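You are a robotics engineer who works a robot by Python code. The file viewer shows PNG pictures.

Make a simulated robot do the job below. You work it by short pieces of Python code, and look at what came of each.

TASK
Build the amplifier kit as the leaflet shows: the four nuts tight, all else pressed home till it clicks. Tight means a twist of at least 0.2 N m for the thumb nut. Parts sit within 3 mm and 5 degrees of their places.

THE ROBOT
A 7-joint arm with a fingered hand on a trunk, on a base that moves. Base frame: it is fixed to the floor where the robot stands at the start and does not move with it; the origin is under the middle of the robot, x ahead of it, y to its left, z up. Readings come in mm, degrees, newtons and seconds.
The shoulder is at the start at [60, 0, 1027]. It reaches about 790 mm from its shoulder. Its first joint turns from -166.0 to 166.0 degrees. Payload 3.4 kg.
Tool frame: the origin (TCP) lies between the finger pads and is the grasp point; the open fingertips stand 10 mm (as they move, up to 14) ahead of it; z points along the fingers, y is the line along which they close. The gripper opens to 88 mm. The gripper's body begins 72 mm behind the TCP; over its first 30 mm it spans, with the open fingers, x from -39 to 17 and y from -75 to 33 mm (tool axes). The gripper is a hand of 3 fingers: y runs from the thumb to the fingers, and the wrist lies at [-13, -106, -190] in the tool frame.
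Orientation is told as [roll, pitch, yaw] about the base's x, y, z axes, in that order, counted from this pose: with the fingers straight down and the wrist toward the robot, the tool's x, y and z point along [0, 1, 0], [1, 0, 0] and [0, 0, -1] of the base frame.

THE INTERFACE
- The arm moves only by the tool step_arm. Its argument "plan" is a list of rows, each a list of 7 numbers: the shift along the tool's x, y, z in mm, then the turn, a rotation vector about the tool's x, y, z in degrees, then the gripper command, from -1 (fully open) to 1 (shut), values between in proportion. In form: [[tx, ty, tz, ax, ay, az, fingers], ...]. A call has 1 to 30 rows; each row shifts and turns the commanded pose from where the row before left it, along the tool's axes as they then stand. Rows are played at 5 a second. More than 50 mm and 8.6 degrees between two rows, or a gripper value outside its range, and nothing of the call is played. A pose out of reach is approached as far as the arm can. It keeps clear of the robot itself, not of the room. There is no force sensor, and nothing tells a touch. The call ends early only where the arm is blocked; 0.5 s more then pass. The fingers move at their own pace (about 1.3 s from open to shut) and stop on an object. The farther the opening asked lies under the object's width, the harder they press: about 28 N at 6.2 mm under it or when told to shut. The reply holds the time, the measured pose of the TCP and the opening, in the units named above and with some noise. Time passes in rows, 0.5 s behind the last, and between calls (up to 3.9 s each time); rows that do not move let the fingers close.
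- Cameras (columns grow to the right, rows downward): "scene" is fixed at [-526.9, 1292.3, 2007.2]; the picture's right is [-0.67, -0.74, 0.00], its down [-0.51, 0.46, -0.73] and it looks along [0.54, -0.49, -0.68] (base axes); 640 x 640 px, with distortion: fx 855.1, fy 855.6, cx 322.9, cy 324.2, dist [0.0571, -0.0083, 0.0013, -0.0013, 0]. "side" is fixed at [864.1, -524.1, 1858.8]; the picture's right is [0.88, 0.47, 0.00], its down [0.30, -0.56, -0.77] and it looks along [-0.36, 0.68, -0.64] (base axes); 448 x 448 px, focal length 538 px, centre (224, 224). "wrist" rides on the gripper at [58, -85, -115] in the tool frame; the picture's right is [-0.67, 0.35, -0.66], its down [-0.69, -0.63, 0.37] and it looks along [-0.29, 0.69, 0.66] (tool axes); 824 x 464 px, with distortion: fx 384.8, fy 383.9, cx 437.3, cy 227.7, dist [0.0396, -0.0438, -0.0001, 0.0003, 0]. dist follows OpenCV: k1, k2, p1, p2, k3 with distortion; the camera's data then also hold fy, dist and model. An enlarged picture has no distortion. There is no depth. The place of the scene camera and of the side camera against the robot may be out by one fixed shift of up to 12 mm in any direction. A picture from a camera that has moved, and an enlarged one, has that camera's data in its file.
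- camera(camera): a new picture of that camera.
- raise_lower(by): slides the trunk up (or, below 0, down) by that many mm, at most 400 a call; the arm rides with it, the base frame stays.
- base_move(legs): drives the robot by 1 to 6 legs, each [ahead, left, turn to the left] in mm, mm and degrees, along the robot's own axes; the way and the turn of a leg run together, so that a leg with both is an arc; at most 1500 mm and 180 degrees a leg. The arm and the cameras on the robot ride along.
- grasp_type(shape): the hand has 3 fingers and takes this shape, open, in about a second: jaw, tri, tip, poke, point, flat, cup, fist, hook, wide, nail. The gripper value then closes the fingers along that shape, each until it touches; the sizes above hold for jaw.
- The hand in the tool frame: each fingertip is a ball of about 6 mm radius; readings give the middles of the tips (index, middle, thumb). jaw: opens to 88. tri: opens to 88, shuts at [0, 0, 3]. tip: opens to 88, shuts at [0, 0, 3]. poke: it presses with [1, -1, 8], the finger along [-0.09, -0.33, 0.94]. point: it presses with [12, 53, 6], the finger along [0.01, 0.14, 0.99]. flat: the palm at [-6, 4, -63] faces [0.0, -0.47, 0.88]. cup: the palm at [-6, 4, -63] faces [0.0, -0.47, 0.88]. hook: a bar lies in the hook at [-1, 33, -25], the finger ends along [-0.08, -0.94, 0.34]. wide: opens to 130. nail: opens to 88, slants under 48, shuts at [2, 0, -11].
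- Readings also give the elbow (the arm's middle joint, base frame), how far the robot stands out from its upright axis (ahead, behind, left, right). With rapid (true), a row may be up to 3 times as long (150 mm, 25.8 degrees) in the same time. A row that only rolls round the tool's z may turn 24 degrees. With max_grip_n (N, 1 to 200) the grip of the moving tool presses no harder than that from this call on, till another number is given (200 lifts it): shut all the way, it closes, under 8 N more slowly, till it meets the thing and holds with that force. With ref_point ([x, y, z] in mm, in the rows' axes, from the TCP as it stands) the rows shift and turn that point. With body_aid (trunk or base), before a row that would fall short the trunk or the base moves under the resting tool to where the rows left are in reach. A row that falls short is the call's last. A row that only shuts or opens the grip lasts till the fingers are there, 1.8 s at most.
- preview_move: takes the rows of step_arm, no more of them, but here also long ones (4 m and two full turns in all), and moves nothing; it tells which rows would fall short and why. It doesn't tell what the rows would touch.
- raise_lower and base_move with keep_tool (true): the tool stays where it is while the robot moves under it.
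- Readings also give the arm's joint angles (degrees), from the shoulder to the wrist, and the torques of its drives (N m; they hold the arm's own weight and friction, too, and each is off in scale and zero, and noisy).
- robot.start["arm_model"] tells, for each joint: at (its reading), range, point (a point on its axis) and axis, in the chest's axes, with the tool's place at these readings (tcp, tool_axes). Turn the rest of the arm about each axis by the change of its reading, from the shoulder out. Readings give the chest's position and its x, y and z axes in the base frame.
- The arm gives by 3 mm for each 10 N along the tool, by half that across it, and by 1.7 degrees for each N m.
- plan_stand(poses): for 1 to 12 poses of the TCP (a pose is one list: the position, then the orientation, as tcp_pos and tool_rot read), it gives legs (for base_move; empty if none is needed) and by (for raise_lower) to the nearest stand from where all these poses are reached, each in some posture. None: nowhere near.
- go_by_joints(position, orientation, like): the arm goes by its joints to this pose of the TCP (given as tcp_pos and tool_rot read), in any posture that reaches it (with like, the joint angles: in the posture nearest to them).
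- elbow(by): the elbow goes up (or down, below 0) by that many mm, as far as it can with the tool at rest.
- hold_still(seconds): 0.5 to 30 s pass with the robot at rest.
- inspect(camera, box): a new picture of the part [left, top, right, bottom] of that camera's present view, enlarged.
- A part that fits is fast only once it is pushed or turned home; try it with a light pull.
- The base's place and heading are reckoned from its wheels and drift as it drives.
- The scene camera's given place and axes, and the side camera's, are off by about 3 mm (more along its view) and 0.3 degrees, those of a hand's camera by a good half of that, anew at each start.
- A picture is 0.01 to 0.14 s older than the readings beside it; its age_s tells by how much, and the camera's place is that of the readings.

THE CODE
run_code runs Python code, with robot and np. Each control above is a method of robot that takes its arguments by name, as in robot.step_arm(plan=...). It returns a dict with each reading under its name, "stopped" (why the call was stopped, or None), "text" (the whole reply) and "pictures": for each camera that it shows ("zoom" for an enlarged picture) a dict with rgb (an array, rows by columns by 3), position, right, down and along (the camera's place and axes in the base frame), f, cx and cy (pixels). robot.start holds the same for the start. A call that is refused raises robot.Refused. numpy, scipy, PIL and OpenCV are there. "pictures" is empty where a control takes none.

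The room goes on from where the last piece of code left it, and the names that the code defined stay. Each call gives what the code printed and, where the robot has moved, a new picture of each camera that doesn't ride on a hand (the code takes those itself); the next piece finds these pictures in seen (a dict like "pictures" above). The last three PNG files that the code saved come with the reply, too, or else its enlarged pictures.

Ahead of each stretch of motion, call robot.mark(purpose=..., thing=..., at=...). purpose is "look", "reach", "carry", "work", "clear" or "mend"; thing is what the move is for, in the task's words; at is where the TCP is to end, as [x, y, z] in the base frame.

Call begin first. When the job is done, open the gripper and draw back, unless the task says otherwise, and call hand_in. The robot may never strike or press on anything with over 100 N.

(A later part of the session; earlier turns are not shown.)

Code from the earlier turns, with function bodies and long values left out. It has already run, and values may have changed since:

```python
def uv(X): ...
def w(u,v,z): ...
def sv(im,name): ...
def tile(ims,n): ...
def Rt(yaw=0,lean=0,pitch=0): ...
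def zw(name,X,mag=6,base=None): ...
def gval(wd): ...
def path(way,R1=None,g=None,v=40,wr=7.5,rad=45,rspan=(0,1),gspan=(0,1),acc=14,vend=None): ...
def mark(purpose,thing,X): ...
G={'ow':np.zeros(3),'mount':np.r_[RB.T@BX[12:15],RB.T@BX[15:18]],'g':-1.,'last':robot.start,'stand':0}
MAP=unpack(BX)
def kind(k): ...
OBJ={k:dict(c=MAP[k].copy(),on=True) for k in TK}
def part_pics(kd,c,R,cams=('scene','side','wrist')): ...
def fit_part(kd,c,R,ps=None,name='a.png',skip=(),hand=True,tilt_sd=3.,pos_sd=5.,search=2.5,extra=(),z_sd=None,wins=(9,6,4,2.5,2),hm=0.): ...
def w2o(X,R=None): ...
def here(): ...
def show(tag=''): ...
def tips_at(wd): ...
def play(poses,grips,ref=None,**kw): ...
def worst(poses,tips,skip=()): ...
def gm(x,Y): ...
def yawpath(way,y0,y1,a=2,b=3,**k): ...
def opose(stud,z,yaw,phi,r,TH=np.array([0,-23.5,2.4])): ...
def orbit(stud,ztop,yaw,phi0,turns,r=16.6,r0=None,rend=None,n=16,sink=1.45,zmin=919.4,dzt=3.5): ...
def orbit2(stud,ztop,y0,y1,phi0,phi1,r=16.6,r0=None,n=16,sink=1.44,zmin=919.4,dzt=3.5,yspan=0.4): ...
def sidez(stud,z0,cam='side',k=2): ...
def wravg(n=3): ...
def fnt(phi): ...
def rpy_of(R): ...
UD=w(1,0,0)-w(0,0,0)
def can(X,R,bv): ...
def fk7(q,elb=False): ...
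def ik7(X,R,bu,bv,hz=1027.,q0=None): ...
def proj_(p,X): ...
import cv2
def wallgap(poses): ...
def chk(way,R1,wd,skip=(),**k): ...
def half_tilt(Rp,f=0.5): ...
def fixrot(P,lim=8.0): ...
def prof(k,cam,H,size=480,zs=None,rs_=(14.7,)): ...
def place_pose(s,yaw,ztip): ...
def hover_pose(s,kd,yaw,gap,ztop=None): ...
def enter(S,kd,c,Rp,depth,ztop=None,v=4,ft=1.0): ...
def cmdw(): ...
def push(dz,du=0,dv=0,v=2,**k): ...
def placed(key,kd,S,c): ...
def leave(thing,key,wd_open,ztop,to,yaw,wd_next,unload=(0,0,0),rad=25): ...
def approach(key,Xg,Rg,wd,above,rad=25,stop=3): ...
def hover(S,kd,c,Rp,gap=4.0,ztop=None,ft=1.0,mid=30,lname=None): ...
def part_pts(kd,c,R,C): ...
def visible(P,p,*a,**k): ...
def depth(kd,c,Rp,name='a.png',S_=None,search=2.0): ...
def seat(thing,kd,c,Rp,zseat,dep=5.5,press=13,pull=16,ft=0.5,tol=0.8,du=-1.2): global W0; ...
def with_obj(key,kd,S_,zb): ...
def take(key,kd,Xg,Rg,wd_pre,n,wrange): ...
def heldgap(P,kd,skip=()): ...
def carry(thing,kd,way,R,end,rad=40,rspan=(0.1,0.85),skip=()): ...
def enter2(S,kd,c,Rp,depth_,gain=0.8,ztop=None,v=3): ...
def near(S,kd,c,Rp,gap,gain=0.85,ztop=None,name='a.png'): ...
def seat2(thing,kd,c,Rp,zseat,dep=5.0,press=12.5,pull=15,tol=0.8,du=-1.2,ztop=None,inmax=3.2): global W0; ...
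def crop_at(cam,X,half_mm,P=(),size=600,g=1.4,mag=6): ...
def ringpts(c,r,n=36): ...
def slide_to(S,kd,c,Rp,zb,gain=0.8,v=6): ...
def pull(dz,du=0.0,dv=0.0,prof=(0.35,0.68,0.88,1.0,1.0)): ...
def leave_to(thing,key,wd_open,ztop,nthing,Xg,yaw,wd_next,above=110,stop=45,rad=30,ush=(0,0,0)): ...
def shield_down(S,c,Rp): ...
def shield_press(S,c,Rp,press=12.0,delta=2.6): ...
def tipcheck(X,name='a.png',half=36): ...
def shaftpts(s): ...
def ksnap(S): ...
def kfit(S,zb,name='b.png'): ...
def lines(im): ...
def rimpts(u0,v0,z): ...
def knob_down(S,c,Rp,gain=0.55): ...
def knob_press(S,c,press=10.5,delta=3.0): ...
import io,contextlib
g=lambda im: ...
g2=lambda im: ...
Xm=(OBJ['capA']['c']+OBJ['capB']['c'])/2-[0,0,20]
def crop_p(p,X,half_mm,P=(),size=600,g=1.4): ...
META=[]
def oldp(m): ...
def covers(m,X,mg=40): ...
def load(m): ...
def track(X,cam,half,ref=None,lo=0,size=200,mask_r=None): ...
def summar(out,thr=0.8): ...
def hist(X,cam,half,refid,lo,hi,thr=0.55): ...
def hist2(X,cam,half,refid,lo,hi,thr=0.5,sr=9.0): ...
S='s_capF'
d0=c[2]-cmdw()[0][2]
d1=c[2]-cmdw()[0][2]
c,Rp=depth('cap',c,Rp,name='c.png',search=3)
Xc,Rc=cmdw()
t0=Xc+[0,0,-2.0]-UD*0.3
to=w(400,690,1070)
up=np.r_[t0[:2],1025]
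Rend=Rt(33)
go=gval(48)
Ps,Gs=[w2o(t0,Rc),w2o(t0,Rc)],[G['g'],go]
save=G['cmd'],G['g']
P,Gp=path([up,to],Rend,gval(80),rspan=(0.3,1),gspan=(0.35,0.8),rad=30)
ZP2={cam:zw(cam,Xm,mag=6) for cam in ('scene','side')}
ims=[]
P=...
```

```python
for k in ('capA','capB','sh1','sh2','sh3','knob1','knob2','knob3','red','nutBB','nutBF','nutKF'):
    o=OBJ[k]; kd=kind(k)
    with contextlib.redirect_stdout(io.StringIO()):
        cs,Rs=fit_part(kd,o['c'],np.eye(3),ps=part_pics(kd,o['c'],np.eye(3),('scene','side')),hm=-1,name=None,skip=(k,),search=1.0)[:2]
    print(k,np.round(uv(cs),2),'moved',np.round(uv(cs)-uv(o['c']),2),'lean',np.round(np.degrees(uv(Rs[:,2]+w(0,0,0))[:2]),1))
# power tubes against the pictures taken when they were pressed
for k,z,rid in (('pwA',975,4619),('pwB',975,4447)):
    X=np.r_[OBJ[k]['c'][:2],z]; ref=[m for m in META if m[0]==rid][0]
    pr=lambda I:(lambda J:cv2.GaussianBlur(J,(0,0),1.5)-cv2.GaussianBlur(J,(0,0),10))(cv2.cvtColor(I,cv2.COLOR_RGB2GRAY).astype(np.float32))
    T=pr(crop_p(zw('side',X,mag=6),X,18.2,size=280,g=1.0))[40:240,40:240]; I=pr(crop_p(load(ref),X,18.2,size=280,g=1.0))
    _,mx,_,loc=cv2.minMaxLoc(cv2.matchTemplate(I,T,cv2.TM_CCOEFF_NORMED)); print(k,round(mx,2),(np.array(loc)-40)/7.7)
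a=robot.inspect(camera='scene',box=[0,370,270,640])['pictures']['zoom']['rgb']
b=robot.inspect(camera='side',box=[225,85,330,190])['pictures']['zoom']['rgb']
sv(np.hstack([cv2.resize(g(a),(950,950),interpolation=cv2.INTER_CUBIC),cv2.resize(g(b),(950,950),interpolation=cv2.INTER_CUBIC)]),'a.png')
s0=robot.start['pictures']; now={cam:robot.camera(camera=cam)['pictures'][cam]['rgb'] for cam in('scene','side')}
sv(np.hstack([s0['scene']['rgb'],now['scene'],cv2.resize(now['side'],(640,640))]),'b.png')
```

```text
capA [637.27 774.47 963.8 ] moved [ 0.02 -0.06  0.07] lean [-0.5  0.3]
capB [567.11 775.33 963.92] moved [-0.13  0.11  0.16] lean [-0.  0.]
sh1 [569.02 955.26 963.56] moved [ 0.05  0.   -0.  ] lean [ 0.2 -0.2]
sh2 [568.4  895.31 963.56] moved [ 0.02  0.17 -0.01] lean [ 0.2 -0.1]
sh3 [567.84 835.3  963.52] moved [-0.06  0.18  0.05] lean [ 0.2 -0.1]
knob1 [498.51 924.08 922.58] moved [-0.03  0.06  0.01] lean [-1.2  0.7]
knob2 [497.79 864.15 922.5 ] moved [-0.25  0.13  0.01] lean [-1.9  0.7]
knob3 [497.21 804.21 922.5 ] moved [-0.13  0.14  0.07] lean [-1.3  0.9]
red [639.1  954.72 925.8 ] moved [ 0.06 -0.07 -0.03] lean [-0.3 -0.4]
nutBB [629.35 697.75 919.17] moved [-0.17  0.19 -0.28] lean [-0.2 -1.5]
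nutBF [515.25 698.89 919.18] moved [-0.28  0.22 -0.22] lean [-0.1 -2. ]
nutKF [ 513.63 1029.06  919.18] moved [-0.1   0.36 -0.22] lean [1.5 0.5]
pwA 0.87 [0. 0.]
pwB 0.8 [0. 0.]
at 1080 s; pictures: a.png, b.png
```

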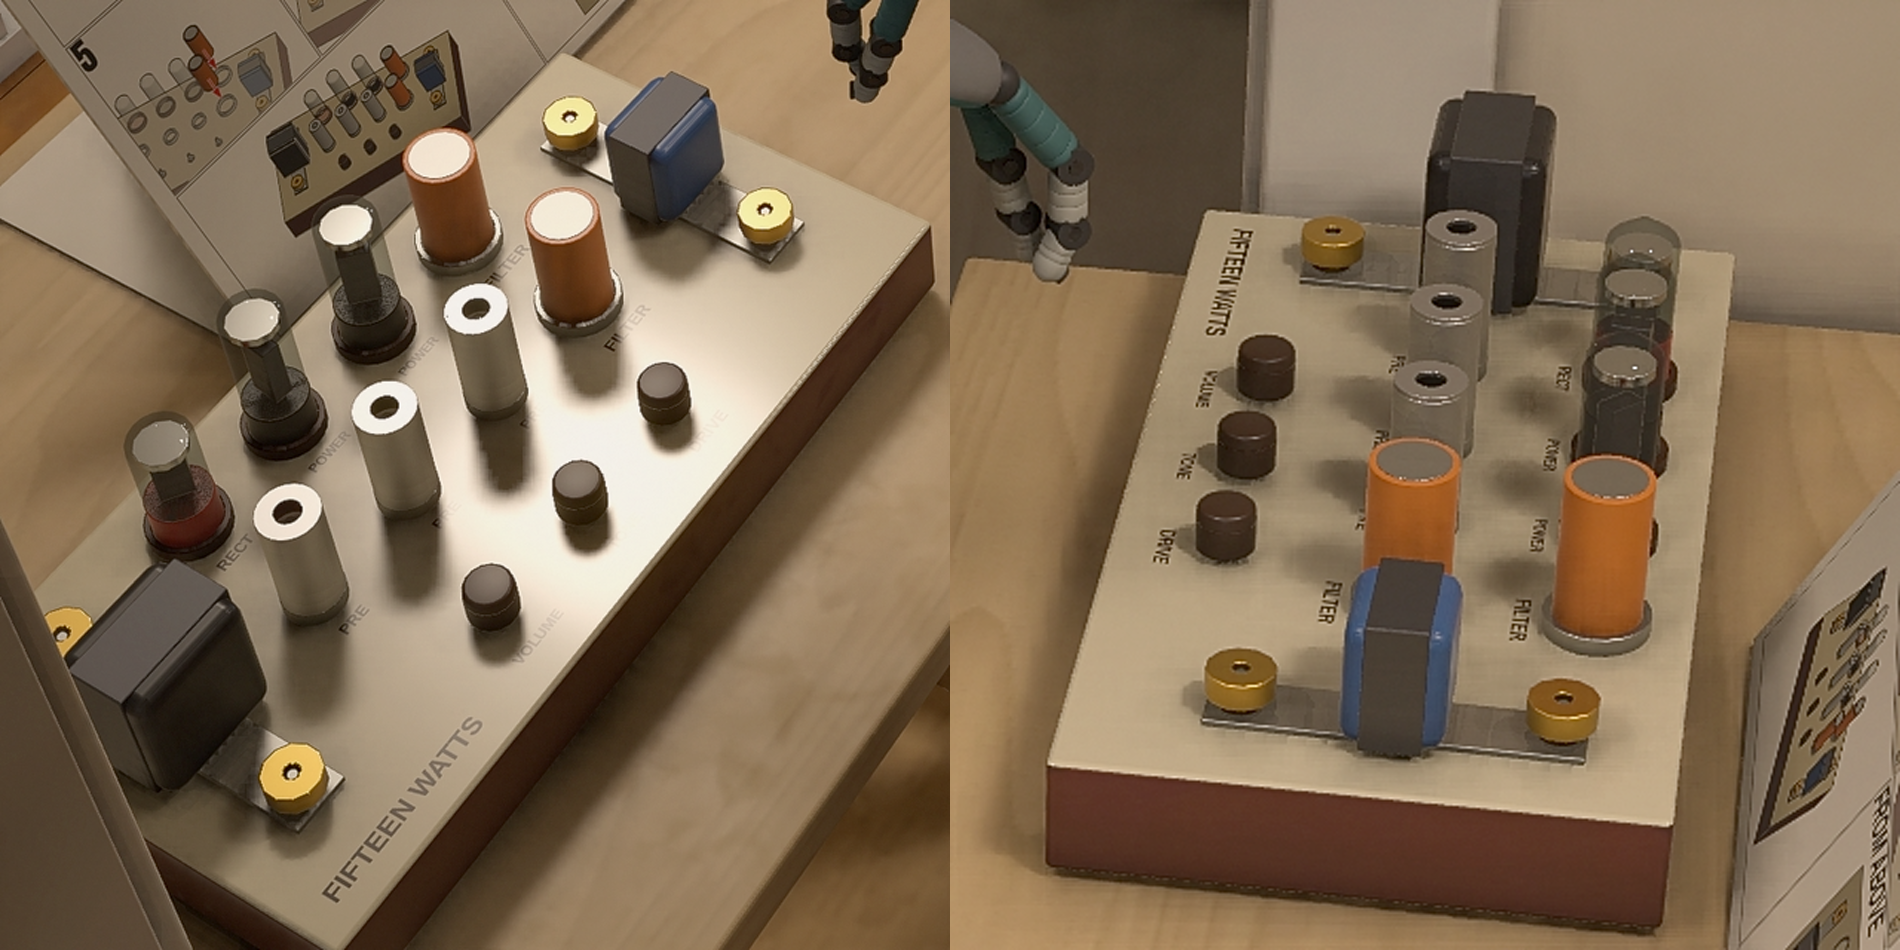

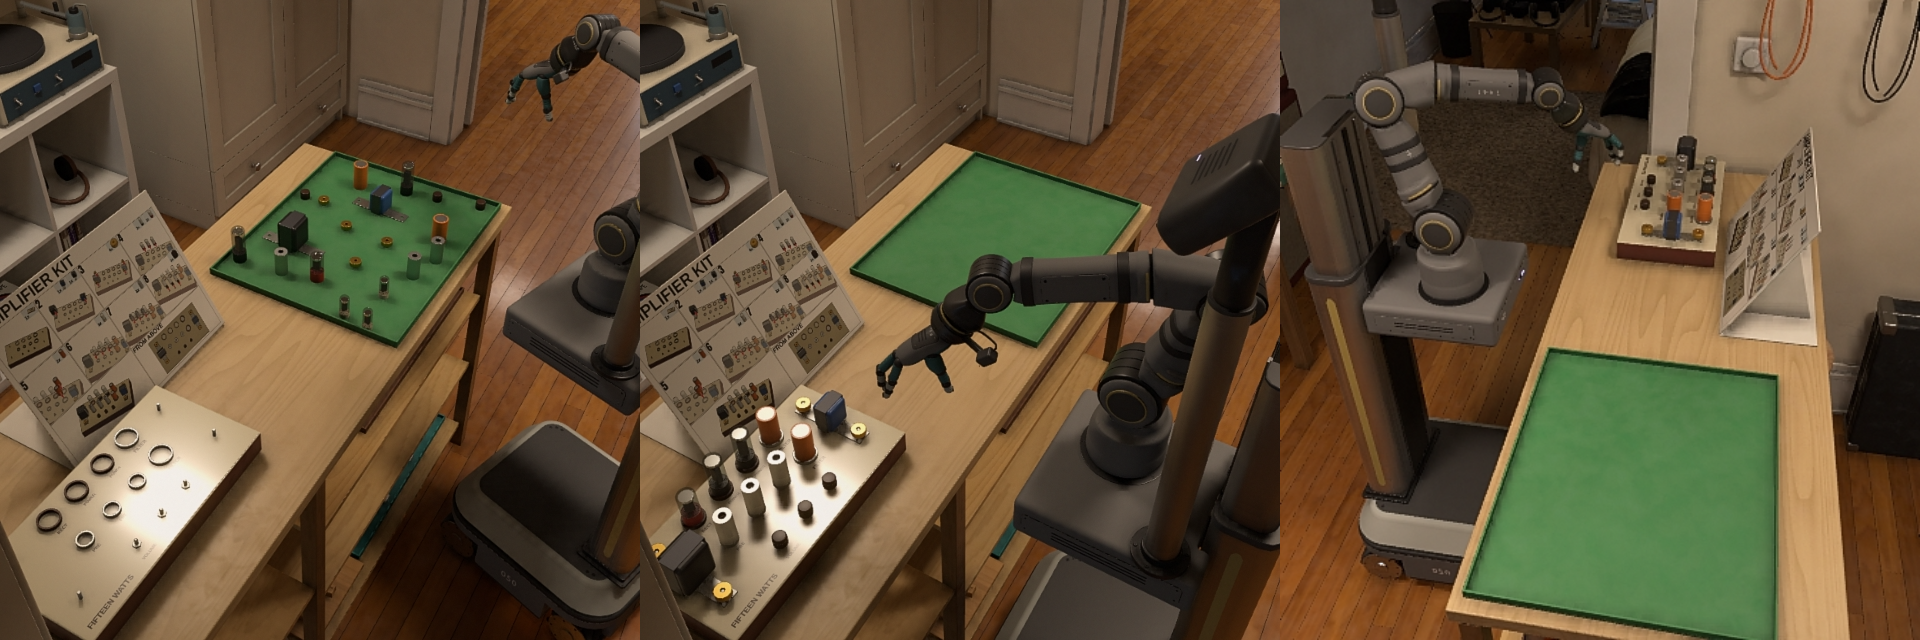

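Request:
hand_in()

```text
Handed in.
```

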